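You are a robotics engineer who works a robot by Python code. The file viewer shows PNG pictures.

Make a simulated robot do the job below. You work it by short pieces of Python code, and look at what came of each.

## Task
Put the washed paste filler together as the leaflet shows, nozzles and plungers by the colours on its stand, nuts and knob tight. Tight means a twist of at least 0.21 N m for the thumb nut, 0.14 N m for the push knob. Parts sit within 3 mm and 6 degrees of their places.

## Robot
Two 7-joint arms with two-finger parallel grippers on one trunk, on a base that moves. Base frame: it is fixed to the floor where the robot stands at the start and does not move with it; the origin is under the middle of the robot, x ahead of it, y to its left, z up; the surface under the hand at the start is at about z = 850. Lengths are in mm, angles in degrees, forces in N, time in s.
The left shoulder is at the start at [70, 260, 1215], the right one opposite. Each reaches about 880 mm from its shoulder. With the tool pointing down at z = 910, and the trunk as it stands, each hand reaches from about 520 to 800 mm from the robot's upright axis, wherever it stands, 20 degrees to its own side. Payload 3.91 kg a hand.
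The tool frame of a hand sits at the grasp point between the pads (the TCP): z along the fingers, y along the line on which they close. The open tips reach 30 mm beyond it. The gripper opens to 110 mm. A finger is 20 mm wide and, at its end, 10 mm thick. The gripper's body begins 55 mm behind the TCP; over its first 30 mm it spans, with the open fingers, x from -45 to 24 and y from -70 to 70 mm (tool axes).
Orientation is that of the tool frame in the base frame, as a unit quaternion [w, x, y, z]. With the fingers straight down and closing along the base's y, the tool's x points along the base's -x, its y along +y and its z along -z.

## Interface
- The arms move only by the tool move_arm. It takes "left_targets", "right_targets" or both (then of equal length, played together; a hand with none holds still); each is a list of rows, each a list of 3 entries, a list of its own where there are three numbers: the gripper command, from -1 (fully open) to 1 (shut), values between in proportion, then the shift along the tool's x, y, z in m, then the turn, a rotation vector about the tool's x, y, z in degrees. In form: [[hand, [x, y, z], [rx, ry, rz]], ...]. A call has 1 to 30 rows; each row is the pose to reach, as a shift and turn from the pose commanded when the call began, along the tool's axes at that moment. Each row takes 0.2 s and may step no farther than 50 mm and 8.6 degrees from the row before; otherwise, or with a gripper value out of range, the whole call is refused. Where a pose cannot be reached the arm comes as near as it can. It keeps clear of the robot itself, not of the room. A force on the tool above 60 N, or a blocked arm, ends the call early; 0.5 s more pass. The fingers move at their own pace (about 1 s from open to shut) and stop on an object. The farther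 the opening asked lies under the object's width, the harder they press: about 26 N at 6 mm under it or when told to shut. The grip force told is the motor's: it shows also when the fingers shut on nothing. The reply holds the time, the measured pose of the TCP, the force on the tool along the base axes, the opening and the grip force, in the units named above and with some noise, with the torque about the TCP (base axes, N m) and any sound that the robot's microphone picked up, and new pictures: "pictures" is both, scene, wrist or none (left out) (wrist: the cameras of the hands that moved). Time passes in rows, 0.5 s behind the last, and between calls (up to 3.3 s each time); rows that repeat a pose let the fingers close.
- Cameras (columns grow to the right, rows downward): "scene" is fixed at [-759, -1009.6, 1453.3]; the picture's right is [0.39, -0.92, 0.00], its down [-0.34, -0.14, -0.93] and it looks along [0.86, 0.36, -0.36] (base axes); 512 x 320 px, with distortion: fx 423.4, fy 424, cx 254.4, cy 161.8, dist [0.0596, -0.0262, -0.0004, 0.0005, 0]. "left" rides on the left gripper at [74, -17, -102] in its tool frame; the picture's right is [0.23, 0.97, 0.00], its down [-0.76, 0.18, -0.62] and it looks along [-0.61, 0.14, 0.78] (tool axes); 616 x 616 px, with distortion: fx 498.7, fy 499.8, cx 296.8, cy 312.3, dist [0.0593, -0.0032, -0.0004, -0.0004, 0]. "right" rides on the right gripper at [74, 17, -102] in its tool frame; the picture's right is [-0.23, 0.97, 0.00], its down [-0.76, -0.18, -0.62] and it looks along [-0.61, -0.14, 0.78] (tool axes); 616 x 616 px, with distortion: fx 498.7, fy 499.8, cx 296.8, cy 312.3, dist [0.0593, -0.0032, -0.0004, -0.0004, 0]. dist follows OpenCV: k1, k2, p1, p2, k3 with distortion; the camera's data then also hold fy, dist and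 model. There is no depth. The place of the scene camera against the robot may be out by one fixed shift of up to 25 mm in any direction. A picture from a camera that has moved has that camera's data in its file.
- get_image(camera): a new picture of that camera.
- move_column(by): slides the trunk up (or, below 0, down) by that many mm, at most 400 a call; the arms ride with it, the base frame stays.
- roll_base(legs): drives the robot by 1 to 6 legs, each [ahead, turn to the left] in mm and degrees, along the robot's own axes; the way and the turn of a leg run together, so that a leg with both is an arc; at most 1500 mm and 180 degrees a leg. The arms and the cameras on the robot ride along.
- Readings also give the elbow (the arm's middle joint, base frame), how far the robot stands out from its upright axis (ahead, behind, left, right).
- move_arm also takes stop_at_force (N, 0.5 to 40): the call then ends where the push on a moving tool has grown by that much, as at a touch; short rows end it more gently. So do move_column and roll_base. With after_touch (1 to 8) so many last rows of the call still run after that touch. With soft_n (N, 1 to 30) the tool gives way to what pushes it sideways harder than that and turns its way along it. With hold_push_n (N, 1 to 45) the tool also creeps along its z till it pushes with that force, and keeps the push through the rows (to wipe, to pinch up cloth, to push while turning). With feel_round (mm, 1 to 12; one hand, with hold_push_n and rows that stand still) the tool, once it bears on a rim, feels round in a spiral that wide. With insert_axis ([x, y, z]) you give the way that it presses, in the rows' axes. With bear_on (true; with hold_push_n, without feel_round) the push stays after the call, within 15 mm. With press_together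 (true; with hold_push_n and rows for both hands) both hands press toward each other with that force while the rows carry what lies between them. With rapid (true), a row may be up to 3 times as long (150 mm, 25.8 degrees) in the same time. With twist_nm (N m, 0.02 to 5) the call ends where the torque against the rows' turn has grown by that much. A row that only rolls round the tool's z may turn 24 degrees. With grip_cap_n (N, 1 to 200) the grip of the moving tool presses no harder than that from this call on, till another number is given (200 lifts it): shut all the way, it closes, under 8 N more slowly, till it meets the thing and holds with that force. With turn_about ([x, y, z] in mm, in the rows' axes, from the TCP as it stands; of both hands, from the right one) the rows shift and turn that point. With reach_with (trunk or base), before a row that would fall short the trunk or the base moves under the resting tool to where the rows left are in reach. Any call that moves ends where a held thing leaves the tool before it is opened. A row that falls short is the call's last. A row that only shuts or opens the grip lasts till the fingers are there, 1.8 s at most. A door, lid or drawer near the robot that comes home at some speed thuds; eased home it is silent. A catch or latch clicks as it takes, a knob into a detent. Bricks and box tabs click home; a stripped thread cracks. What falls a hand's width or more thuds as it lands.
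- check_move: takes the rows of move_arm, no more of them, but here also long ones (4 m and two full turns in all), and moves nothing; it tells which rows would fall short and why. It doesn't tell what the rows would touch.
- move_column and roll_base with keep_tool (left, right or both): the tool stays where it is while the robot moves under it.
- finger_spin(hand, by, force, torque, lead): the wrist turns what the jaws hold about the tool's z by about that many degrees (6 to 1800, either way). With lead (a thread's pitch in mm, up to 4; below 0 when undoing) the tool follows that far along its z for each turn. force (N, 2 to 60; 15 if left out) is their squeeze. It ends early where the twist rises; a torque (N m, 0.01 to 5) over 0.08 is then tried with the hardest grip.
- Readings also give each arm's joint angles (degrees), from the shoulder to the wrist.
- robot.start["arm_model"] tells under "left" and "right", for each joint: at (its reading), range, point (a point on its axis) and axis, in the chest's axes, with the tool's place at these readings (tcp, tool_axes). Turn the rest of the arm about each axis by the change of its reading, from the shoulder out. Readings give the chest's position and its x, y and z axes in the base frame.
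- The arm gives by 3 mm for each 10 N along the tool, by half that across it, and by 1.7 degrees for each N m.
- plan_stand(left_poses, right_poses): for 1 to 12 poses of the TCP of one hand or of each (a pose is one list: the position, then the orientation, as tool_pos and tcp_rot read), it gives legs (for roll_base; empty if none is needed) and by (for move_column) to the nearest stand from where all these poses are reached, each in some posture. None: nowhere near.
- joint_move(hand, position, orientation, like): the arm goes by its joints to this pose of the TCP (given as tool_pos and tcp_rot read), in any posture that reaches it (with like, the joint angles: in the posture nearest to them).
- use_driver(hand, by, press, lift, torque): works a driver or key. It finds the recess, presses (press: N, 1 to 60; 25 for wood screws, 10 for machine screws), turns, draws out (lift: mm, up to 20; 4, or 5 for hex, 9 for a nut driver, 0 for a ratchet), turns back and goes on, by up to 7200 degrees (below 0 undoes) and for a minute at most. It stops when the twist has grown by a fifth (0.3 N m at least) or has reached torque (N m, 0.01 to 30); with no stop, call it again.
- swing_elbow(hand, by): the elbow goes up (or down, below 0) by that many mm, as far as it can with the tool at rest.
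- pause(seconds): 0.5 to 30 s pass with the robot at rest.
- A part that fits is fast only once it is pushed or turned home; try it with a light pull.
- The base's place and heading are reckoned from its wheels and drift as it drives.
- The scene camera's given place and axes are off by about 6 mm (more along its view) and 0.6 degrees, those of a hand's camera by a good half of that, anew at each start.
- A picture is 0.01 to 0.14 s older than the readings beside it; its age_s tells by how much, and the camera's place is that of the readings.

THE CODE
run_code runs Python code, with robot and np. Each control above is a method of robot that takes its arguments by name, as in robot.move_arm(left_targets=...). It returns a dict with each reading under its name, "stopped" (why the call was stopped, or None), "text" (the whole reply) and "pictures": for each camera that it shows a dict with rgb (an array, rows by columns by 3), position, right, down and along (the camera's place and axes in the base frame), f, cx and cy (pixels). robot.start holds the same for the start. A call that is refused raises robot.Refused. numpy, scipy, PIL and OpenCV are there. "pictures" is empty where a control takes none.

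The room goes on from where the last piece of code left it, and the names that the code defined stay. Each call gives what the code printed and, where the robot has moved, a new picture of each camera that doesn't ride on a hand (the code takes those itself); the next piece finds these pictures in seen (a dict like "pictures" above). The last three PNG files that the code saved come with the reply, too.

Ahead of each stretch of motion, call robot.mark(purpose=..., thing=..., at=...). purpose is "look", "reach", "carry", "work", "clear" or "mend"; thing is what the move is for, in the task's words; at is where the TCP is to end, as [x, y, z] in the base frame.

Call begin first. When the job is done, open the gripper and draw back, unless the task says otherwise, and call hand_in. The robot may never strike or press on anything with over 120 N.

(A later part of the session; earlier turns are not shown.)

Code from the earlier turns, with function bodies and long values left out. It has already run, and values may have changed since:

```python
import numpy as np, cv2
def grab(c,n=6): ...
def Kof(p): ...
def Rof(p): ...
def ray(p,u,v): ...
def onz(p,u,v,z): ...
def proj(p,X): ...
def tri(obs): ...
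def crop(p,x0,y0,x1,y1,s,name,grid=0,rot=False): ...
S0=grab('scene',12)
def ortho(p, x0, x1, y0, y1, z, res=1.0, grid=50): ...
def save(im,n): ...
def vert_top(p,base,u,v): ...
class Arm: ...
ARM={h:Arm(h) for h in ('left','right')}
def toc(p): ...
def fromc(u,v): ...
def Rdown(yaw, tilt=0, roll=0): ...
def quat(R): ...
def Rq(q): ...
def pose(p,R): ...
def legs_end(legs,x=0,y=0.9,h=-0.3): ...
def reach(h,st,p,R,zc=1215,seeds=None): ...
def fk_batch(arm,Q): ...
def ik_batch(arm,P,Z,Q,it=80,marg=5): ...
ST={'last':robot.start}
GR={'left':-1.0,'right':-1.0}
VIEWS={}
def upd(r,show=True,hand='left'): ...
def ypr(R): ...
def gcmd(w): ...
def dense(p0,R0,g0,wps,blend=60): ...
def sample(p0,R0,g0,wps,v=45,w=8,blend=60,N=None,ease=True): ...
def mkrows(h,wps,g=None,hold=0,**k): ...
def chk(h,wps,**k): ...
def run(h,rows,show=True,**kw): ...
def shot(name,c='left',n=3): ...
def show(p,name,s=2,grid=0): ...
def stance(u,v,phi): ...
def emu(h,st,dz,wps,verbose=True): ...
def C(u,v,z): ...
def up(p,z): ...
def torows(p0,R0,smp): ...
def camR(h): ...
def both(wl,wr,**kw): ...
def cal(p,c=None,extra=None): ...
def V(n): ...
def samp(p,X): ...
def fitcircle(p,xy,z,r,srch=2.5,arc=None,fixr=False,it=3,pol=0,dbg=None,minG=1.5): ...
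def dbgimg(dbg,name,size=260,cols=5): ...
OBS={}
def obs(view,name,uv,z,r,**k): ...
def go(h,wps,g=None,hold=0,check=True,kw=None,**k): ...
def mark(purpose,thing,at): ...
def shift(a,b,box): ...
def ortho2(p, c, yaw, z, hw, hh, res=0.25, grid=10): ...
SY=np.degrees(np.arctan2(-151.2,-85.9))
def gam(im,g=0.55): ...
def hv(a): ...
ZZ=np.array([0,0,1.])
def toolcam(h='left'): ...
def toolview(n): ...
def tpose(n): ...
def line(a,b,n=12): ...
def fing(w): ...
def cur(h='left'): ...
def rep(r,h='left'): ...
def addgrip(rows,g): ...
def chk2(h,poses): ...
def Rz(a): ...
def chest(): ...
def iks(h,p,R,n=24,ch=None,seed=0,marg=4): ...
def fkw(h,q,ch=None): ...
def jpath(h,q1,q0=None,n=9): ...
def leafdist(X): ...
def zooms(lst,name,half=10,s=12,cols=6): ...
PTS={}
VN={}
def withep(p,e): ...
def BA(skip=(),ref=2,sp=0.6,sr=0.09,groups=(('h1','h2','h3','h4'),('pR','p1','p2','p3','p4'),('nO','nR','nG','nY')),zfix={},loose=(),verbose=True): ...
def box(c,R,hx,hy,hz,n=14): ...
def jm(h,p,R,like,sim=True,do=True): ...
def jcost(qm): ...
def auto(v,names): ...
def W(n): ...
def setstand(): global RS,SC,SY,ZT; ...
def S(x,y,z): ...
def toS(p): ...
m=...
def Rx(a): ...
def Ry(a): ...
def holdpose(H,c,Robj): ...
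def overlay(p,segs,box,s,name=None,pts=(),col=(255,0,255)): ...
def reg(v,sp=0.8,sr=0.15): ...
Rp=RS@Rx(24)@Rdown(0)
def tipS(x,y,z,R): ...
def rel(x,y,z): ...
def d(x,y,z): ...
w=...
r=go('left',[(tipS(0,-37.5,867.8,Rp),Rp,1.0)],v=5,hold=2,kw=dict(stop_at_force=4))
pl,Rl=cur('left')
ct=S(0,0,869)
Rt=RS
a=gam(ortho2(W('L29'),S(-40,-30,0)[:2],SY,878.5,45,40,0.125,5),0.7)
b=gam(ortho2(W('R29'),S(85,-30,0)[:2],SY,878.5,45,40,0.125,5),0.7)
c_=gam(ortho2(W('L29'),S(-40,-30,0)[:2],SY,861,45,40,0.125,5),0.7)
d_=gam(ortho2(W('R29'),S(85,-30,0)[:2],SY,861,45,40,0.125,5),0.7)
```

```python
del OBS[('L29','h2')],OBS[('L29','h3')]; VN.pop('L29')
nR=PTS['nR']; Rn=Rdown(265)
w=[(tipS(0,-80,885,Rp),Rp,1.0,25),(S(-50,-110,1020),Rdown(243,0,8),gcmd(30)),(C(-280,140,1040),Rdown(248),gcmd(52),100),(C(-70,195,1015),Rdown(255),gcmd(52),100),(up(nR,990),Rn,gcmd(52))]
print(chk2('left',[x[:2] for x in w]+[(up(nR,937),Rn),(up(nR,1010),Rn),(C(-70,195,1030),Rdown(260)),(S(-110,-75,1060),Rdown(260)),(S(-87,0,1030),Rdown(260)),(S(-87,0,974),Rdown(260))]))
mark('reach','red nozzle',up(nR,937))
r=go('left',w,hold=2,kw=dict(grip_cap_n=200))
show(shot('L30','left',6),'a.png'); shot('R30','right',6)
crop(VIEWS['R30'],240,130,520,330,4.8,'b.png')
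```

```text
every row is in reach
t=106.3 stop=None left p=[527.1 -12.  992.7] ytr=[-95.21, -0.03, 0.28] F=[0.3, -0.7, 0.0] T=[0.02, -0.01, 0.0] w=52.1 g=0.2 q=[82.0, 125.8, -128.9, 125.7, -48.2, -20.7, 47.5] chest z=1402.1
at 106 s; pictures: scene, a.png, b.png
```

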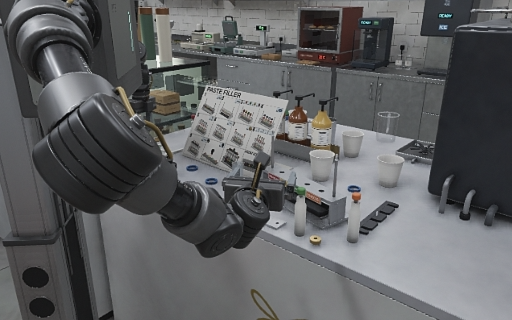

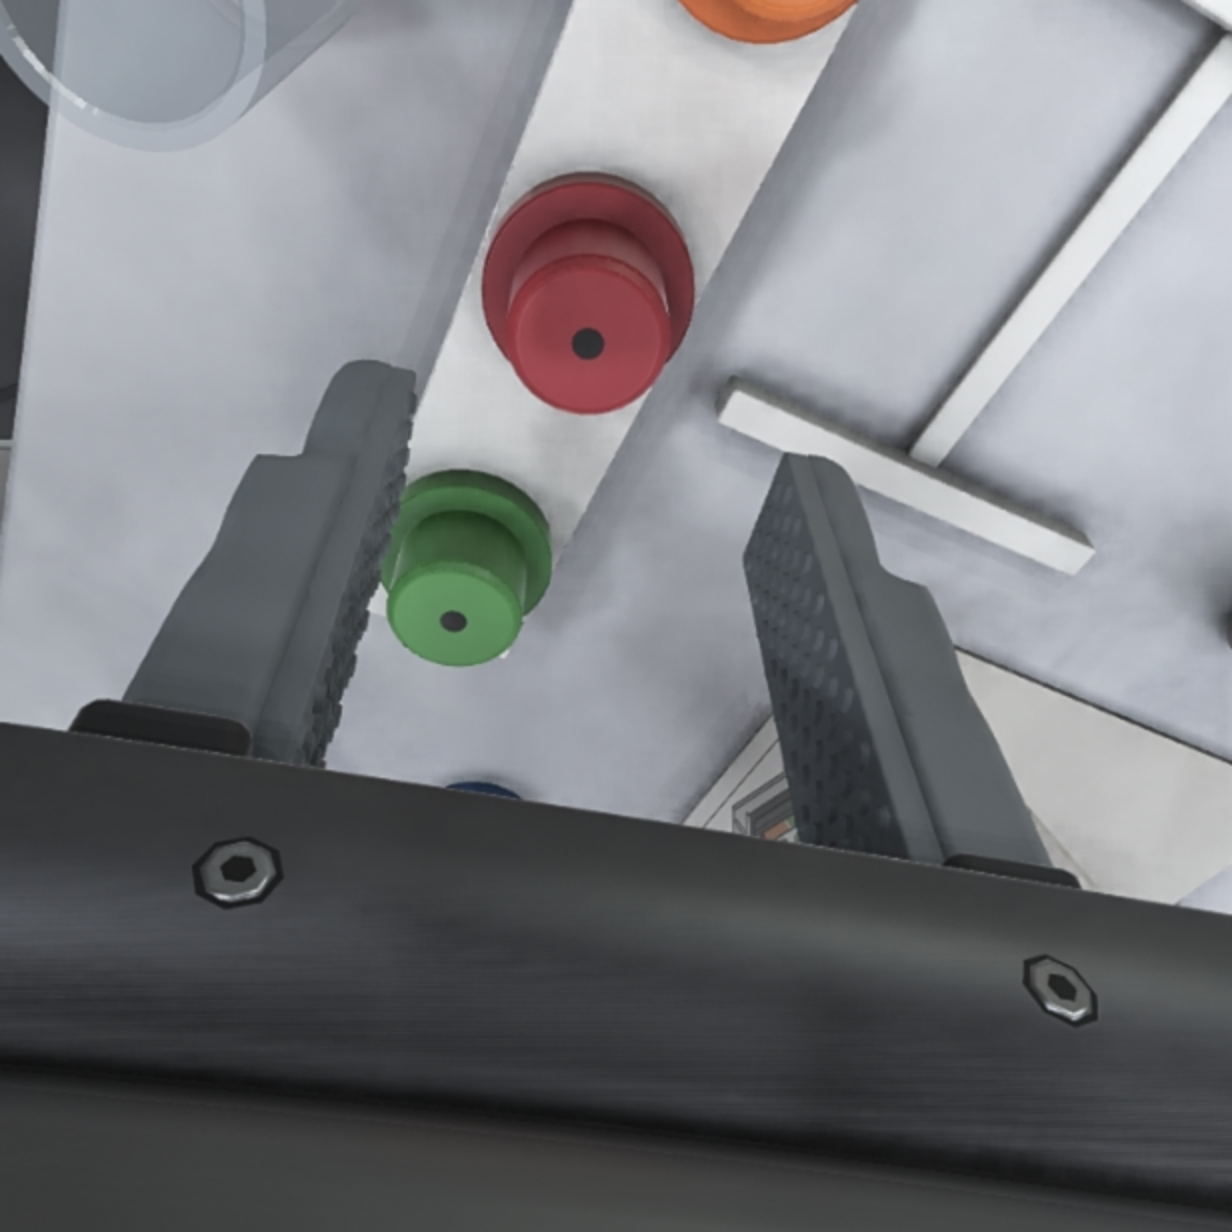

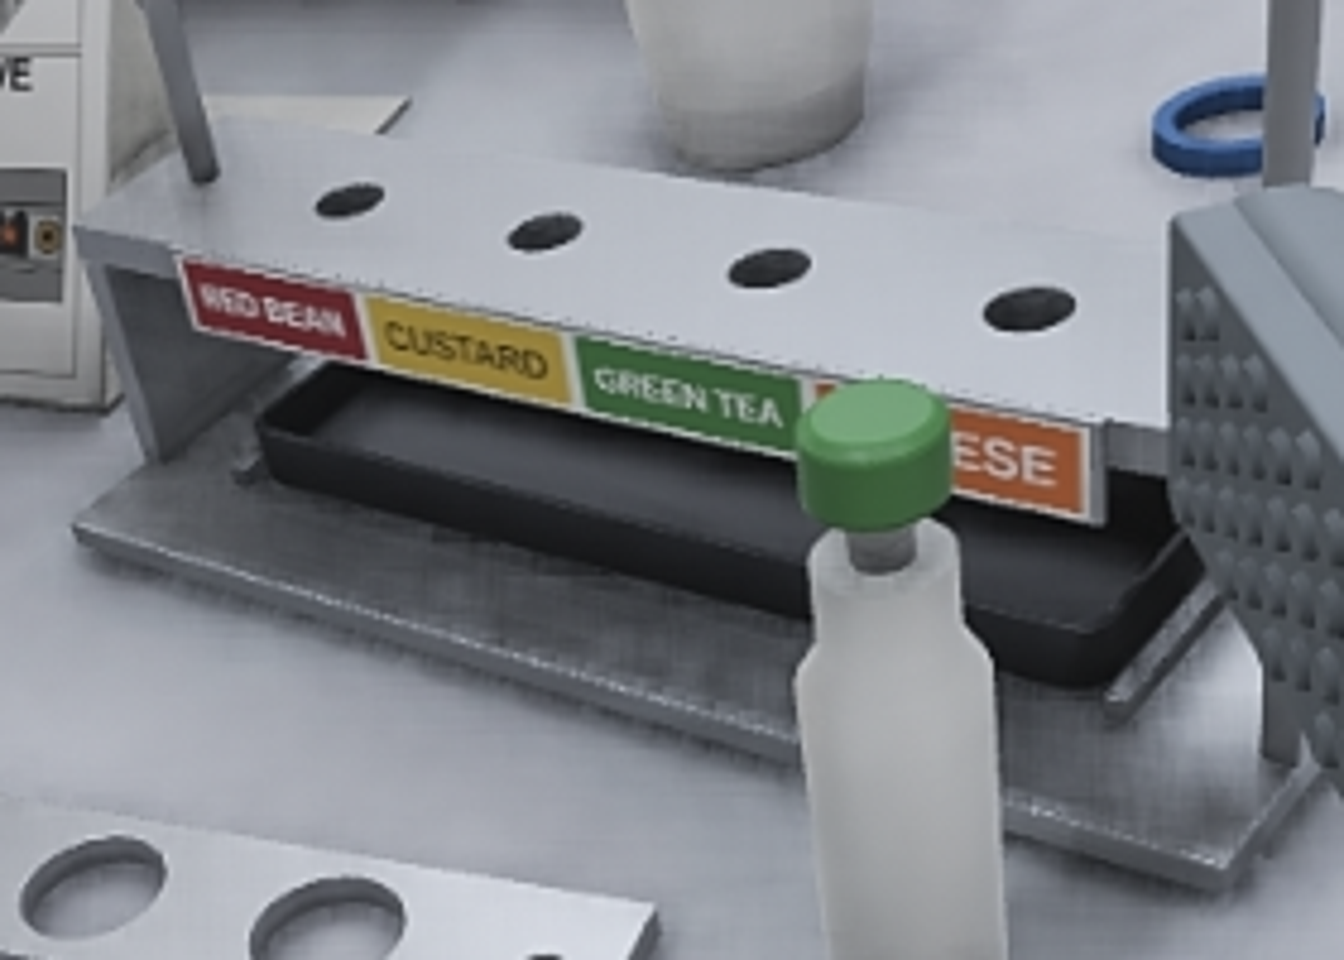

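```python
dbg=[]
obs('L30','nR',(293.7,171.6),920,2.9,srch=1.2); obs('L30','nG',(226.3,310.3),920,2.9,srch=1.2)
SK=['tube3','tube4','ring1','gcap']+[(v,n) for v in ('R21','R22','R23','R25','R26','R27','R28','R29') for n in list(PTS)]
LO=['R3','L13','L4','L18','L17']
BA(skip=SK,loose=LO); setstand()
c=PTS['nR']; p=W('L30')
def cyl_z(p,c,r0,z0,arc):
    # height and radius of a circle on a known axis
    best=[]
    for z in np.arange(z0-5,z0+5.1,2.5):
        o=fitcircle(p,c,z,r0,srch=2.0,arc=arc); best.append((z,o['c'][0]-c[0],o['c'][1]-c[1],o['r'],o['inl']))
    return np.round(best,2)
print(cyl_z(p,c,21,c[2]-22,[(-60,10),(130,210)]))
print(fitcircle(p,c,c[2]-1,14.7,srch=1.2,arc=(150,390))['r'])
def circ(c,z,r,n=36): th=np.linspace(0,2*np.pi,n,endpoint=False); return np.c_[c[0]+r*np.cos(th),c[1]+r*np.sin(th),np.full(n,z)]
overlay(p,[circ(c,c[2]-1,14.7),circ(c,c[2]-22,21),circ(c,c[2]-22,14.7),circ(c,c[2]-26,21)],(220,70,370,220),7,'a.png')
crop(VIEWS['S8'],115,128,170,168,20,'b.png')
```

```text
L30 nR [526.7 -10.7 920. ] r 2.93 inl 1.0 [293.5 171.5]
L30 nG [505.8 -77.8 920. ] r 2.93 inl 1.0 [226.3 310.3]
cost 16.4 L [1.3  0.11 1.52 0.13 0.11 0.05] +- [0.27 0.5  0.69 0.11 0.09 0.07]
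 R [ 0.44 -2.21 -5.27 -0.07  0.1   0.02] +- [0.28 0.47 0.7  0.08 0.08 0.07] fing [ 0.87  9.83 29.78] rms 0.46 ep {0: array([7.19, 2.28, 0.66])}
  L0 [ 0.06  0.12  0.01  0.02 -0.02  0.01] px 0.07 4
  L13 [-0.15 -0.03  1.59  0.14 -0.01  0.13] px 0.02 3
  L17 [-0.33 -0.52 -0.15 -0.09  0.04  0.06] px 0.01 1
  L18 [-0.34 -0.4  -0.15 -0.06 -0.02  0.11] px 0.05 2
  L2 [ 0.11 -0.11 -0.02 -0.03 -0.01 -0.02] px 0.14 7
  L20 [-0.05 -0.18  0.07 -0.02  0.01  0.01] px 0.07 3
  L3 [-0.63  0.35 -0.    0.04  0.07  0.02] px 0.12 9
  L30 [-0.13 -0.02  0.08 -0.01  0.01 -0.01] px 0.09 2
  L4 [ 0.71 -0.56 -0.85 -0.03 -0.07 -0.13] px 0.06 4
  R0 [-0.09 -0.   -0.09 -0.01  0.02  0.01] px 0.12 2
  R13 [ 0.36 -0.23 -0.32 -0.04 -0.06 -0.04] px 0.2 9
  R20 [-0.22  0.2   0.37  0.02  0.04 -0.01] px 0.19 10
  R3 [-0.43  0.96  0.81 -0.33  0.1   0.01] px 0.22 9
  R4 [-0.1   0.44 -0.06  0.07  0.    0.02] px 0.14 9
  h1 [ 437.2 -606.6  930.4] [0.8 0.5 0.7]
  h2 [ 408.6 -657.   930.4] [0.7 0.5 0.7]
  h3 [ 379.9 -707.5  930.4] [0.6 0.4 0.7]
  h4 [ 351.3 -757.9  930.4] [0.6 0.5 0.7]
  nG [505.6 -77.1 920.7] [0.7 1.1 1.8]
  nO [547.4  56.1 920.7] [0.8 0.8 1.8]
  nR [526.5 -10.5 920.7] [0.7 0.8 1.8]
  nut2 [ 202.4 -786.7  864.6] [0.7 0.5 1. ]
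  p1 [ 310.5 -450.5  858.5] [0.6 0.7 0.7]
  p2 [ 293.1 -505.7  858.5] [0.5 0.6 0.7]
  p3 [ 275.7 -560.9  858.5] [0.5 0.5 0.7]
  p4 [ 258.3 -616.2  858.5] [0.5 0.4 0.7]
  pR [ 244.  -661.8  858.5] [0.5 0.4 0.7]
  tube1 [458.4  33.9 935.6] [0.8 0.8 1.9]
[ 394.29 -682.26  930.43] -119.59 57.97926314187183
[[ 8.9372e+02  2.4000e-01 -1.7700e+00  2.1440e+01  8.8000e-01]
 [ 8.9622e+02  1.2000e-01 -8.4000e-01  2.1170e+01  8.8000e-01]
 [ 8.9872e+02  0.0000e+00  1.0000e-01  2.0900e+01  8.8000e-01]
 [ 9.0122e+02 -1.2000e-01  1.0300e+00  2.0630e+01  8.8000e-01]
 [ 9.0372e+02 -2.4000e-01  1.9700e+00  2.0360e+01  8.8000e-01]]
14.857041425519679
at 106 s; pictures: a.png, b.png
```

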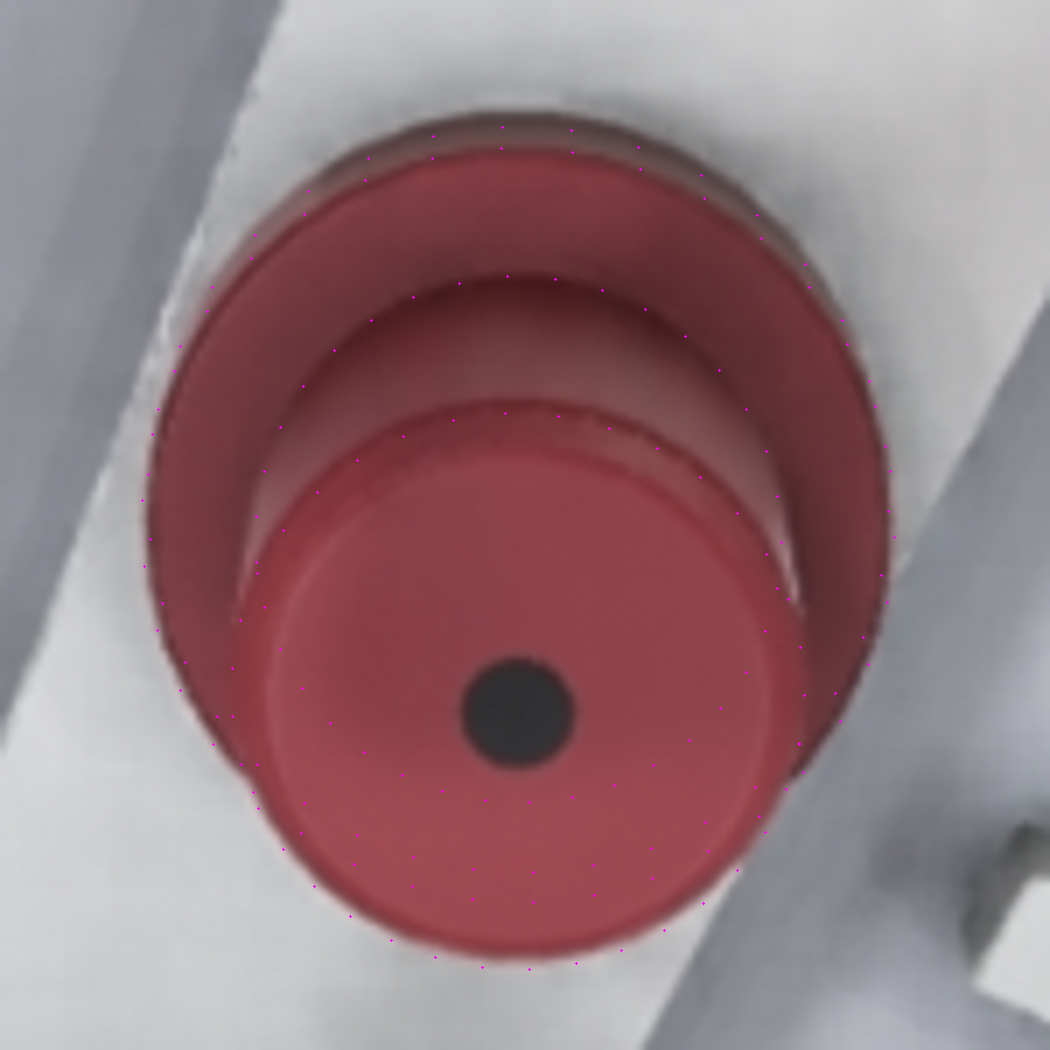

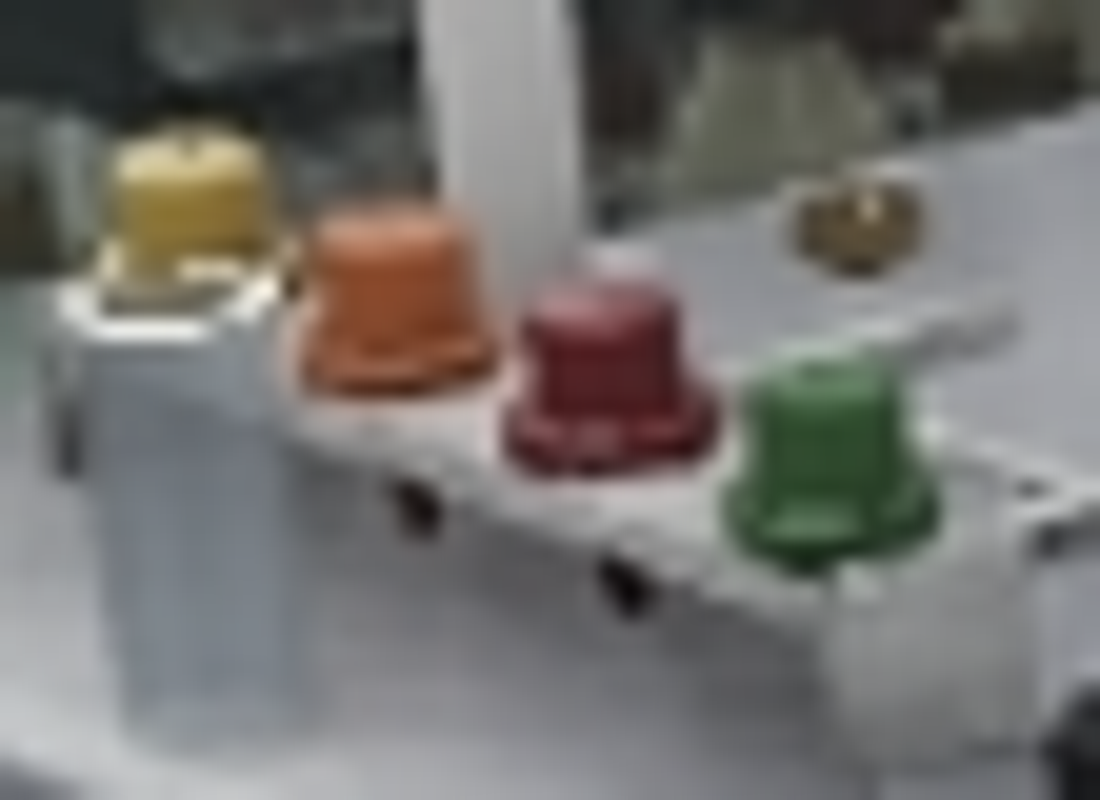

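```python
NV_=[30]
def snap(c='left',n=4):
    if c=='left' or ('R%d'%NV_[0]) in VIEWS or ST.get('snapclock')!=ST['last']['clock']: NV_[0]+=1
    ST['snapclock']=ST['last']['clock']; nm=c[0].upper()+str(NV_[0]); shot(nm,c,n); return nm
def intool(v,X): p,R=tpose(v); return R.T@(np.array(X)-p)
def dot(v,guess,srch=2.5):
    o=fitcircle(V(v),guess,guess[2],2.93,srch=srch,dbg=dbg); o['name']=v; return o
X=dot('L30',PTS['nR'])['c']; print(X,intool('L30',X))
r=go('left',[(X+ZZ*15,Rn,gcmd(44))],v=25,hold=1)
v=snap(); dbg=[]; p,R=tpose(v); o=dot(v,X); print(o['c'],o['r'],o['inl'],intool(v,o['c']))
crop(VIEWS[v],150,100,470,420,3,'a.png')
```

```text
[526.63385293 -10.45565896 920.7176437 ] [ 1.72177851 -1.08953306 71.92241123]
t=108.0 stop=None left p=[526.3  -8.7 936.1] ytr=[-94.79, -0.17, 0.05] F=[-0.4, -0.2, 0.4] T=[0.02, 0.04, -0.02] w=43.9 g=0.0 q=[91.7, 122.8, -144.1, 118.0, -41.2, -23.1, 42.8] chest z=1402.0
[527.03015889 -11.72875156 920.7176437 ] 2.3856478357902215 0.23333333333333334 [-3.06611427  1.41187655 15.36169353]
at 108 s; pictures: scene, a.png
```

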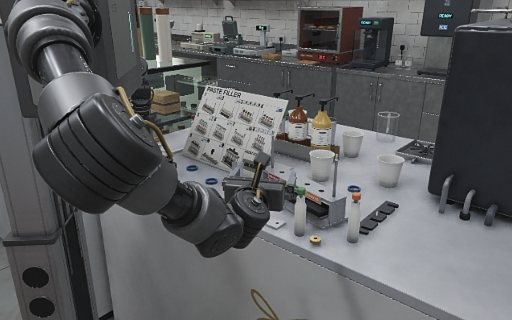

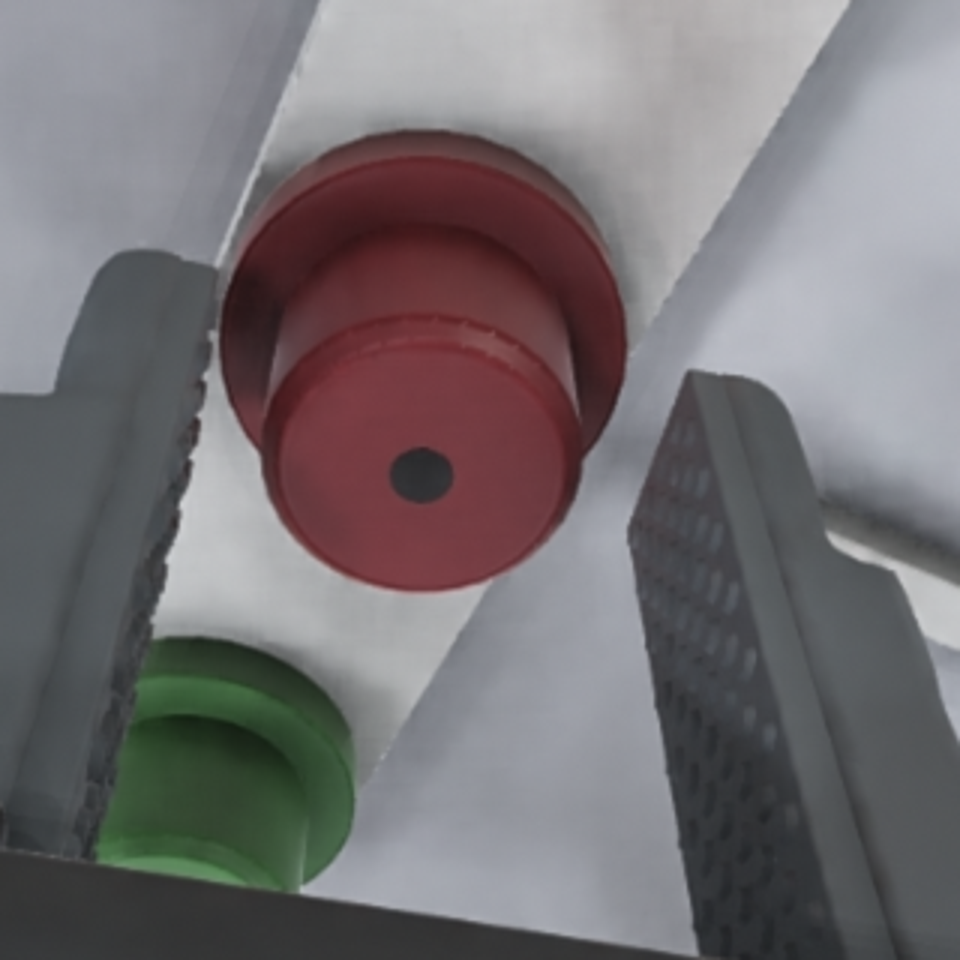

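```python
def coarse(p,guess,r,rng=8,step=0.5,arc=None,pol=0):
    th=np.radians(np.arange(0,360,8) if arc is None else np.concatenate([np.arange(a,b,6) for a,b in (arc if isinstance(arc,list) else [arc])]))
    g=np.arange(-rng,rng+0.01,step); DX,DY=np.meshgrid(g,g); cs=np.c_[DX.ravel(),DY.ravel()]+guess[:2]
    def ring(rr):
        X=np.stack([cs[:,:1]+rr*np.cos(th),cs[:,1:]+rr*np.sin(th),np.full((len(cs),len(th)),guess[2])],-1)
        return samp(p,X.reshape(-1,3))[0].reshape(len(cs),len(th),3)
    D=ring(r+0.6)-ring(r-0.6); sc=np.linalg.norm(D,axis=2)
    if pol: sc=sc*(np.sign(D.sum(2))==pol)
    sc=np.sqrt(sc).mean(1); return np.r_[cs[np.argmax(sc)],guess[2]]
def dot(v,guess,rng=8):
    p=V(v); o=fitcircle(p,coarse(p,np.array(guess,float),2.93,rng),guess[2],2.93,srch=1.0,dbg=dbg); o['name']=v; return o
o=dot(v,X); print(o['c'],o['r'],o['inl'],intool(v,o['c']),o['uv']); OBS[(v,'nR')]=o['uv']
print(tri([(V(v),*o['uv']),(V('L30'),*OBS[('L30','nR')])]))
print(tpose(v)[0],ST['last']['left_tool_pos'],fkw('left',ST['last']['left_joint angles'])[0])
```

```text
[524.42967884  -7.27018625 920.7176437 ] 2.9158763715273097 1.0 [ 1.15950084 -1.55213739 15.37166378] [290.02135504 258.17410769]
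(array([526.58748365, -17.39267934, 904.46145114]), [array([3. , 0.1]), array([-2.4, -0.1])])
[525.86269296  -8.59951428 936.08712572] [527.8, -9.2, 936.0] [526.73748452  -9.26141479 936.57363703]
at 108 s; pictures: none, as the robot has not moved
```

```python
def trow(g,x=0,y=0,z=0,r=(0,0,0)): return [float(g),[x/1000,y/1000,z/1000],[float(a) for a in r]]
e=intool(v,o['c']); g=gcmd(25.5)
r=run('left',[trow(gcmd(38),e[0],e[1]),trow(g,e[0],e[1]),trow(g,e[0],e[1])])
v=snap(); dbg=[]; p,R=tpose(v); o=dot(v,p+R@[0,0,15.4]); print(o['r'],o['inl'],intool(v,o['c']))
if 27<r['left_gripper_width']<32:
    p0,R0_=cur('left'); mark('carry','red nozzle',S(-87,0,974))
    r=go('left',[(p0+ZZ*62,R0_)],v=20,hold=1)
    v=snap(); p,R=tpose(v); o=dot(v,p+R@[0,0,15.4]); print(o['r'],o['inl'],intool(v,o['c']))
    crop(VIEWS[v],150,50,470,420,3,'a.png')
```

```text
t=108.9 stop=None left p=[525.4  -9.  936. ] ytr=[-94.92, -0.29, 0.15] F=[-0.6, -0.2, -0.5] T=[-0.01, -0.01, -0.02] w=28.6 g=14.2 q=[91.6, 123.0, -144.2, 118.1, -41.0, -23.2, 42.5] chest z=1402.0
2.9211616752812644 1.0 [ 0.73330999 -0.23149301 15.40308328]
t=110.4 stop=None left p=[524.5  -8.1 999.4] ytr=[-94.83, -0.28, 0.13] F=[-0.1, -0.1, 0.1] T=[0.0, -0.02, 0.0] w=28.5 g=14.7 q=[80.7, 126.3, -127.6, 126.5, -48.6, -20.3, 48.1] chest z=1402.5
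2.918022483665577 1.0 [ 0.72192793 -0.22579645 15.40298251]
at 110 s; pictures: scene, a.png
```

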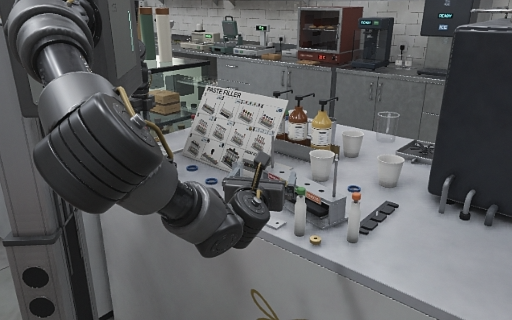

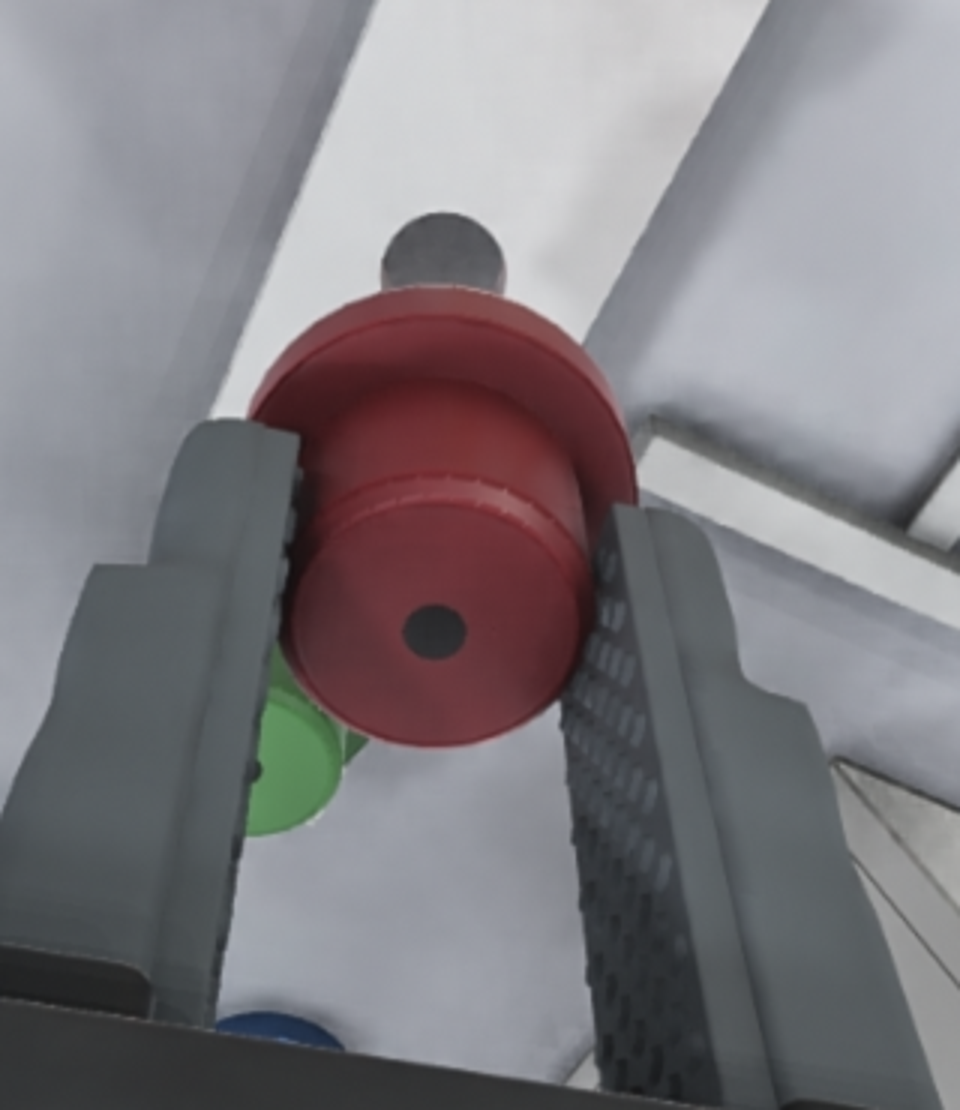

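```python
HX={1:-87,2:-29,3:29,4:87}
NOZ=intool(v,o['c'])
R1=Rdown(260)
w=[(C(-70,195,1035),Rdown(262),None,110),(S(-125,-85,1050),R1,None,50),(S(-87,0,1042),R1)]
r=go('left',w,hold=2)
v=snap(); vr=snap('right'); print(v,vr)
crop(VIEWS[v],100,20,520,420,2.5,'a.png'); crop(VIEWS[vr],220,0,520,260,4,'b.png')
```

```text
t=114.1 stop=None left p=[ 435.5 -606.4 1041.5] ytr=[-100.3, 0.24, 0.03] F=[-0.3, -0.1, -0.9] T=[-0.03, 0.02, -0.04] w=28.5 g=14.5 q=[90.5, 25.0, -111.2, 93.6, -68.8, -1.0, 120.4] chest z=1401.2
L34 R34
at 114 s; pictures: scene, a.png, b.png
```

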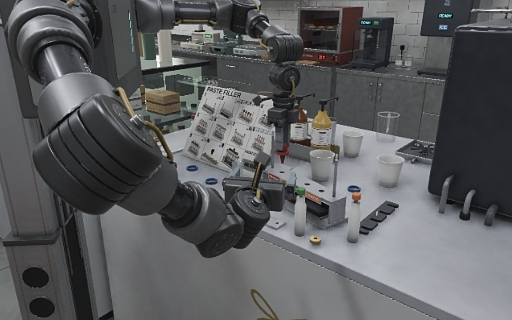

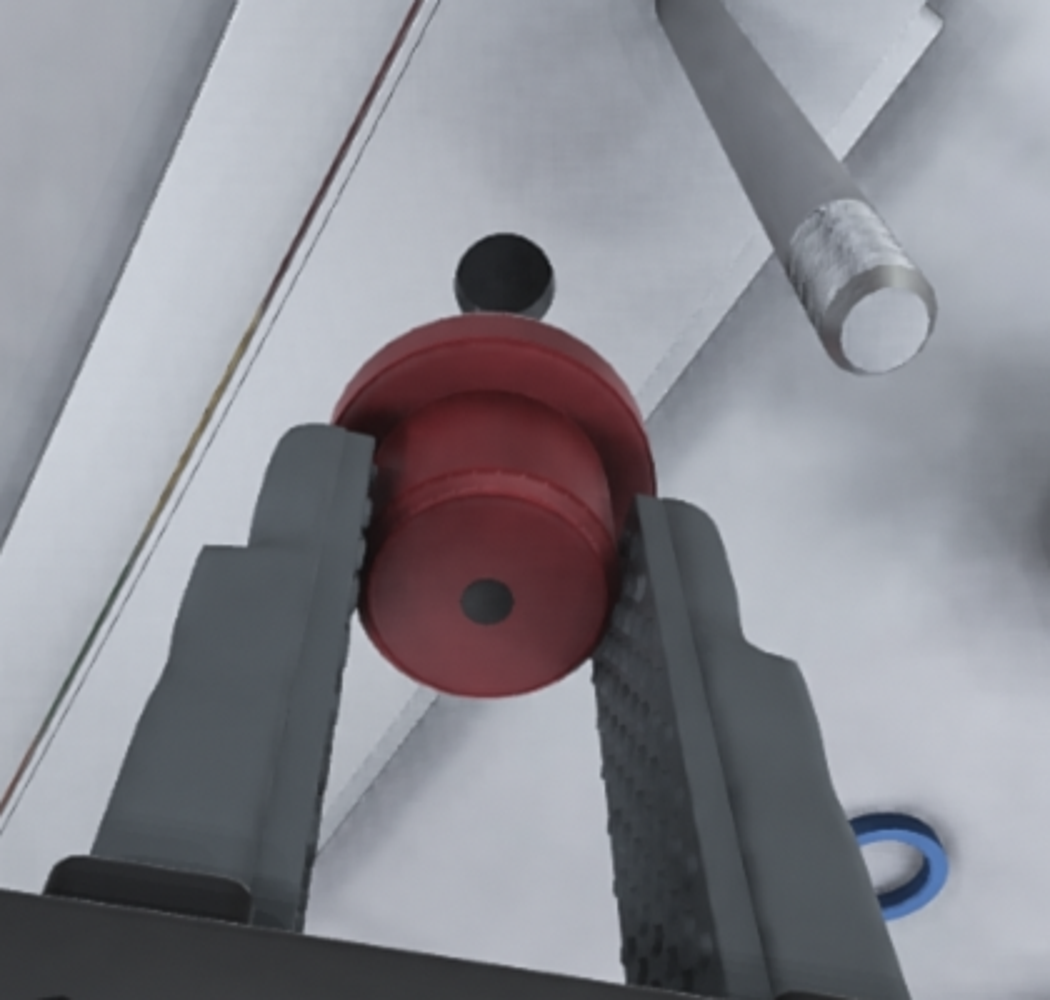

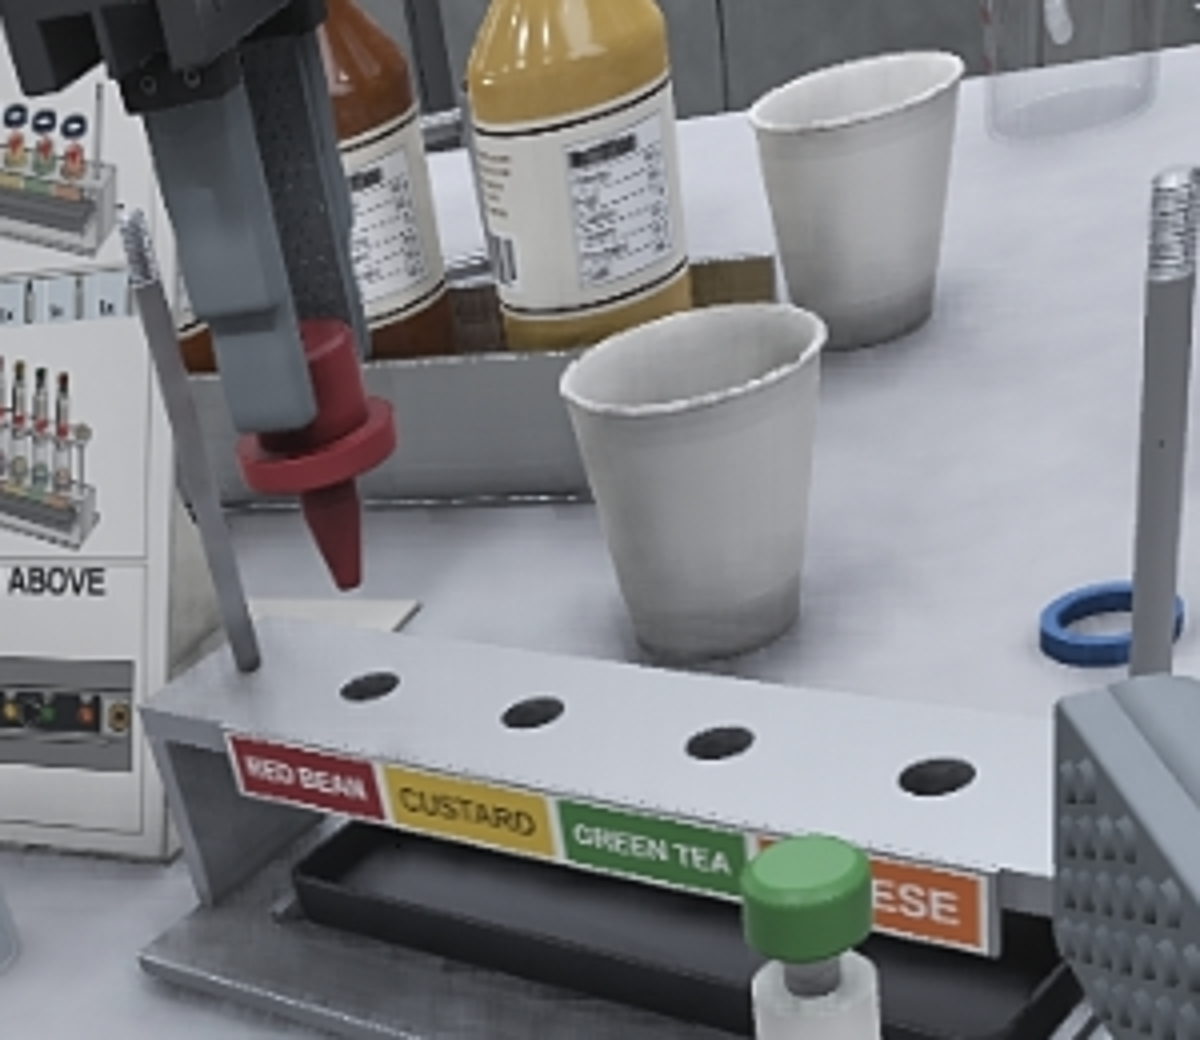

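```python
def hole(v,i,arc=None):
    p=V(v); g=PTS['h%d'%i]; o=fitcircle(p,coarse(p,g,8.45,5,arc=arc),g[2],8.45,srch=1.0,arc=arc,dbg=dbg); o['name']=v; return o
dbg=[]; o=hole(v,1,arc=(-40,200)); print(o['c'],o['r'],o['inl'],toS(o['c'])); OBS[(v,'h1')]=o['uv']
o2=fitcircle(V(v),coarse(V(v),S(-135,0,1054),3.0,5),1054,3.0,srch=0.7,dbg=dbg); print('post',toS(o2['c']),o2['r'],o2['inl']); OBS[(v,'postL')]=o2['uv']
dbgimg(dbg,'a.png')
def seat(v,target,held,drop,R=None,f=3.0,hold=1,first=0.35,v_=20):
    # bring the held point (tool frame) over target, then lower it by drop below the target's height
    p,Rt=tpose(v); p0,R0_=cur('left'); R=R0_ if R is None else R
    dlt=(np.array(target)-(p+R@held)); end=p0+dlt-ZZ*drop
    mid=np.r_[end[:2],p0[2]+first*(end[2]-p0[2])]
    print('shift',dlt.round(1))
    return go('left',[(mid,R,None,10),(end,R)],v=v_,hold=hold,kw=dict(stop_at_force=f))
r=seat(v,o['c']+ZZ*30,NOZ,2.5,R=Rdown(259.7)); print(r.get('left_mean force'))
v=snap(); vr=snap('right'); crop(VIEWS[vr],220,0,520,260,4,'b.png')
```

```text
[ 437.83148114 -604.88188039  930.42567142] 8.382891694748679 1.0 [-8.87879219e+01 -3.50239567e-01  9.30425671e+02]
post [-1.36606966e+02 -5.01098488e-02  1.05400000e+03] 2.97792853160849 0.9888888888888889
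shift [  2.3   0.5 -65.5]
t=117.6 stop=stopped in row 7 (left hand): the force on the tool changed by as much as was asked; the commanded pose now lies on the row's line, as far along as the tool got left p=[ 438.3 -607.2  976.5] ytr=[-100.23, -0.13, -0.2] F=[0.7, -0.9, 0.8] T=[-0.02, -0.01, 0.02] w=28.5 g=14.7 q=[83.4, 23.1, -113.9, 86.1, -63.2, -4.1, 115.4] chest z=1404.2
   >> ["stopped in row 7 (left hand): the force on the tool changed by as much as was asked; the commanded pose now lies on the row's line, as far along as the tool got"]
None
at 118 s; pictures: scene, a.png, b.png
```

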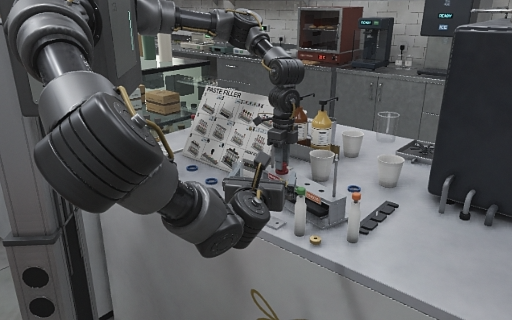

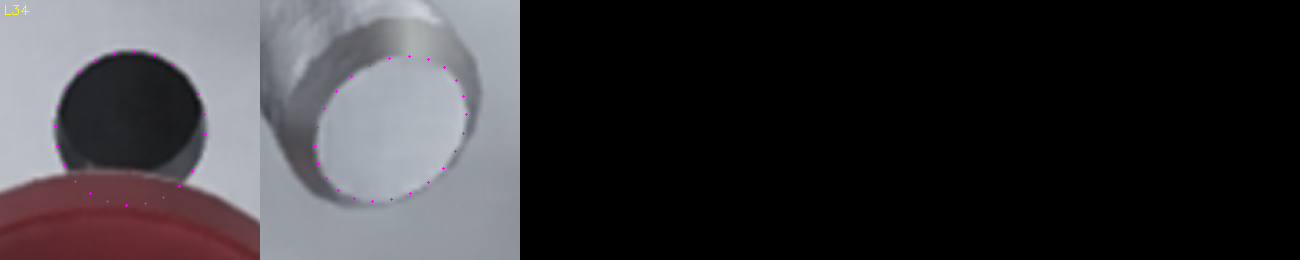

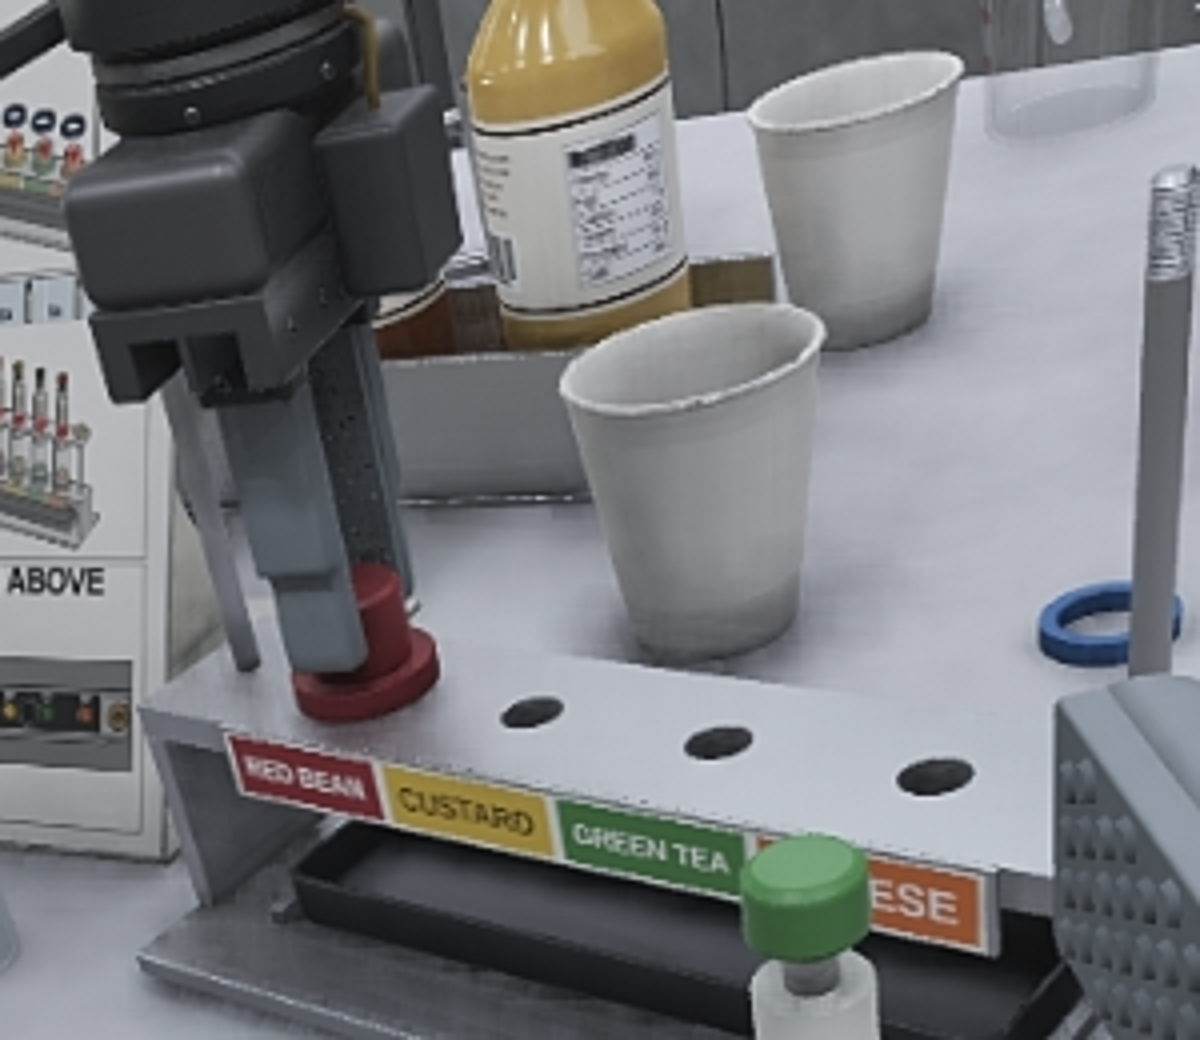

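```python
mark('work','red nozzle',S(-87,0,975))
r=run('left',[trow(GR['left'],0,0,1.5),trow(GR['left'],0,0,3)],stop_at_force=8)
vr=snap('right'); dbg=[]; auto(vr,['h2','h3','h4']); reg(vr)
c=PTS['h1']
overlay(W(vr),[circ(c,ZT,21,24),circ(c,ZT+8,21,24),circ(c,ZT+30,13.3,24)],(280,125,350,190),14,'a.png')
```

```text
t=118.3 stop=None left p=[ 438.4 -607.5  976.3] ytr=[-100.11, -0.09, -0.12] F=[0.5, 1.6, 6.9] T=[0.01, -0.07, 0.02] w=28.5 g=14.4 q=[83.3, 23.0, -113.9, 85.9, -63.3, -4.1, 115.3] chest z=1403.9
R36 h2 [ 409.5 -657.8  930.4] r 8.28 inl 1.0 [353.2 178.2]
R36 h3 [ 381.1 -708.3  930.4] r 8.27 inl 1.0 [399.9 185.7]
R36 h4 [ 352.6 -758.7  930.4] r 8.34 inl 1.0 [454.  194.2]
reg R36 [-0.17  0.21  0.03  0.03  0.08 -0.03] px 0.11
at 118 s; pictures: scene, a.png
```

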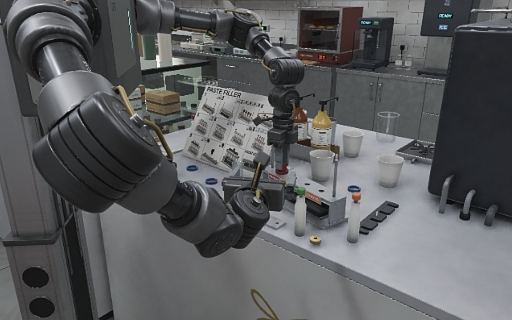

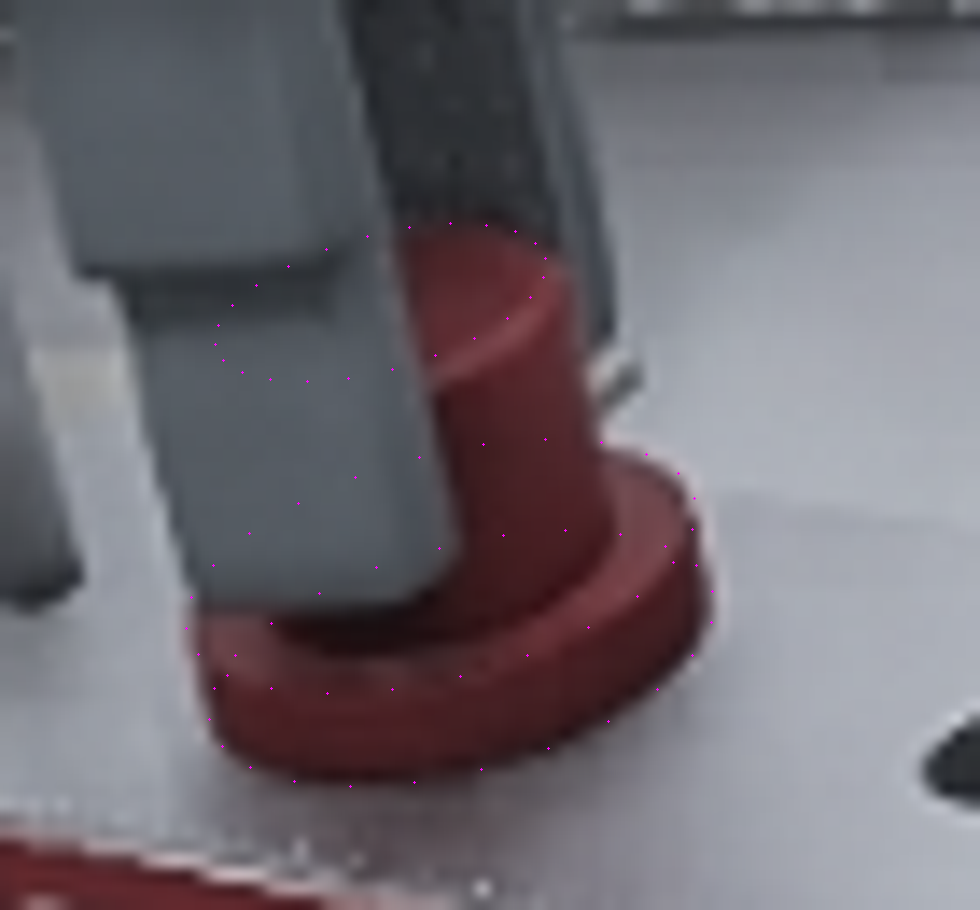

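```python
Sx=shot('S36','scene',10); crop(Sx,90,10,240,170,8,'a.png',grid=10)
print('case corner',toc(tri([(V('L0'),596,42),(S0,78,202.5)])[0]),tri([(V('L0'),596,42),(S0,78,202.5)]))
nY=PTS['nO']+(PTS['nO']-PTS['nR']); print(nY,toc(nY))
c,A=chest()
for s in ([90,125,-140,118,-41,-23,0],):
    q,e=ARM['left'].ik(A.T@(up(nY,936)-c),A.T@Rdown(218),s); p,R,Ps,As=fkw('left',q); print(q.round(),e,[np.r_[toc(x),x[2]].round() for x in Ps[3:6]])
print(np.r_[toc(np.array(VIEWS['L31']['state']['left_elbow'])),VIEWS['L31']['state']['left_elbow'][2]],np.r_[toc(np.array(VIEWS['L5']['state']['left_elbow'])),VIEWS['L5']['state']['left_elbow'][2]])
```

```text
case corner [398.20435739 -72.5121383 ] (array([424.47840774, 282.52311349, 648.14858947]), [array([ 3.7, -1.2]), array([0.9, 0.2])])
[568.36684356 122.73000063 920.74623229] [289.72245537 113.14722132]
[  87.  129. -141.   96.  -37.   -3.  -25.] 0.08157238286543801 [array([ 296.,  -27., 1391.]), array([ 294.,  114., 1203.]), array([ 290.,  113., 1126.])]
[ 287.78113471   14.08095303 1369.4       ] [ 147.91507214  215.22680692 1458.6       ]
at 118 s; pictures: a.png
```

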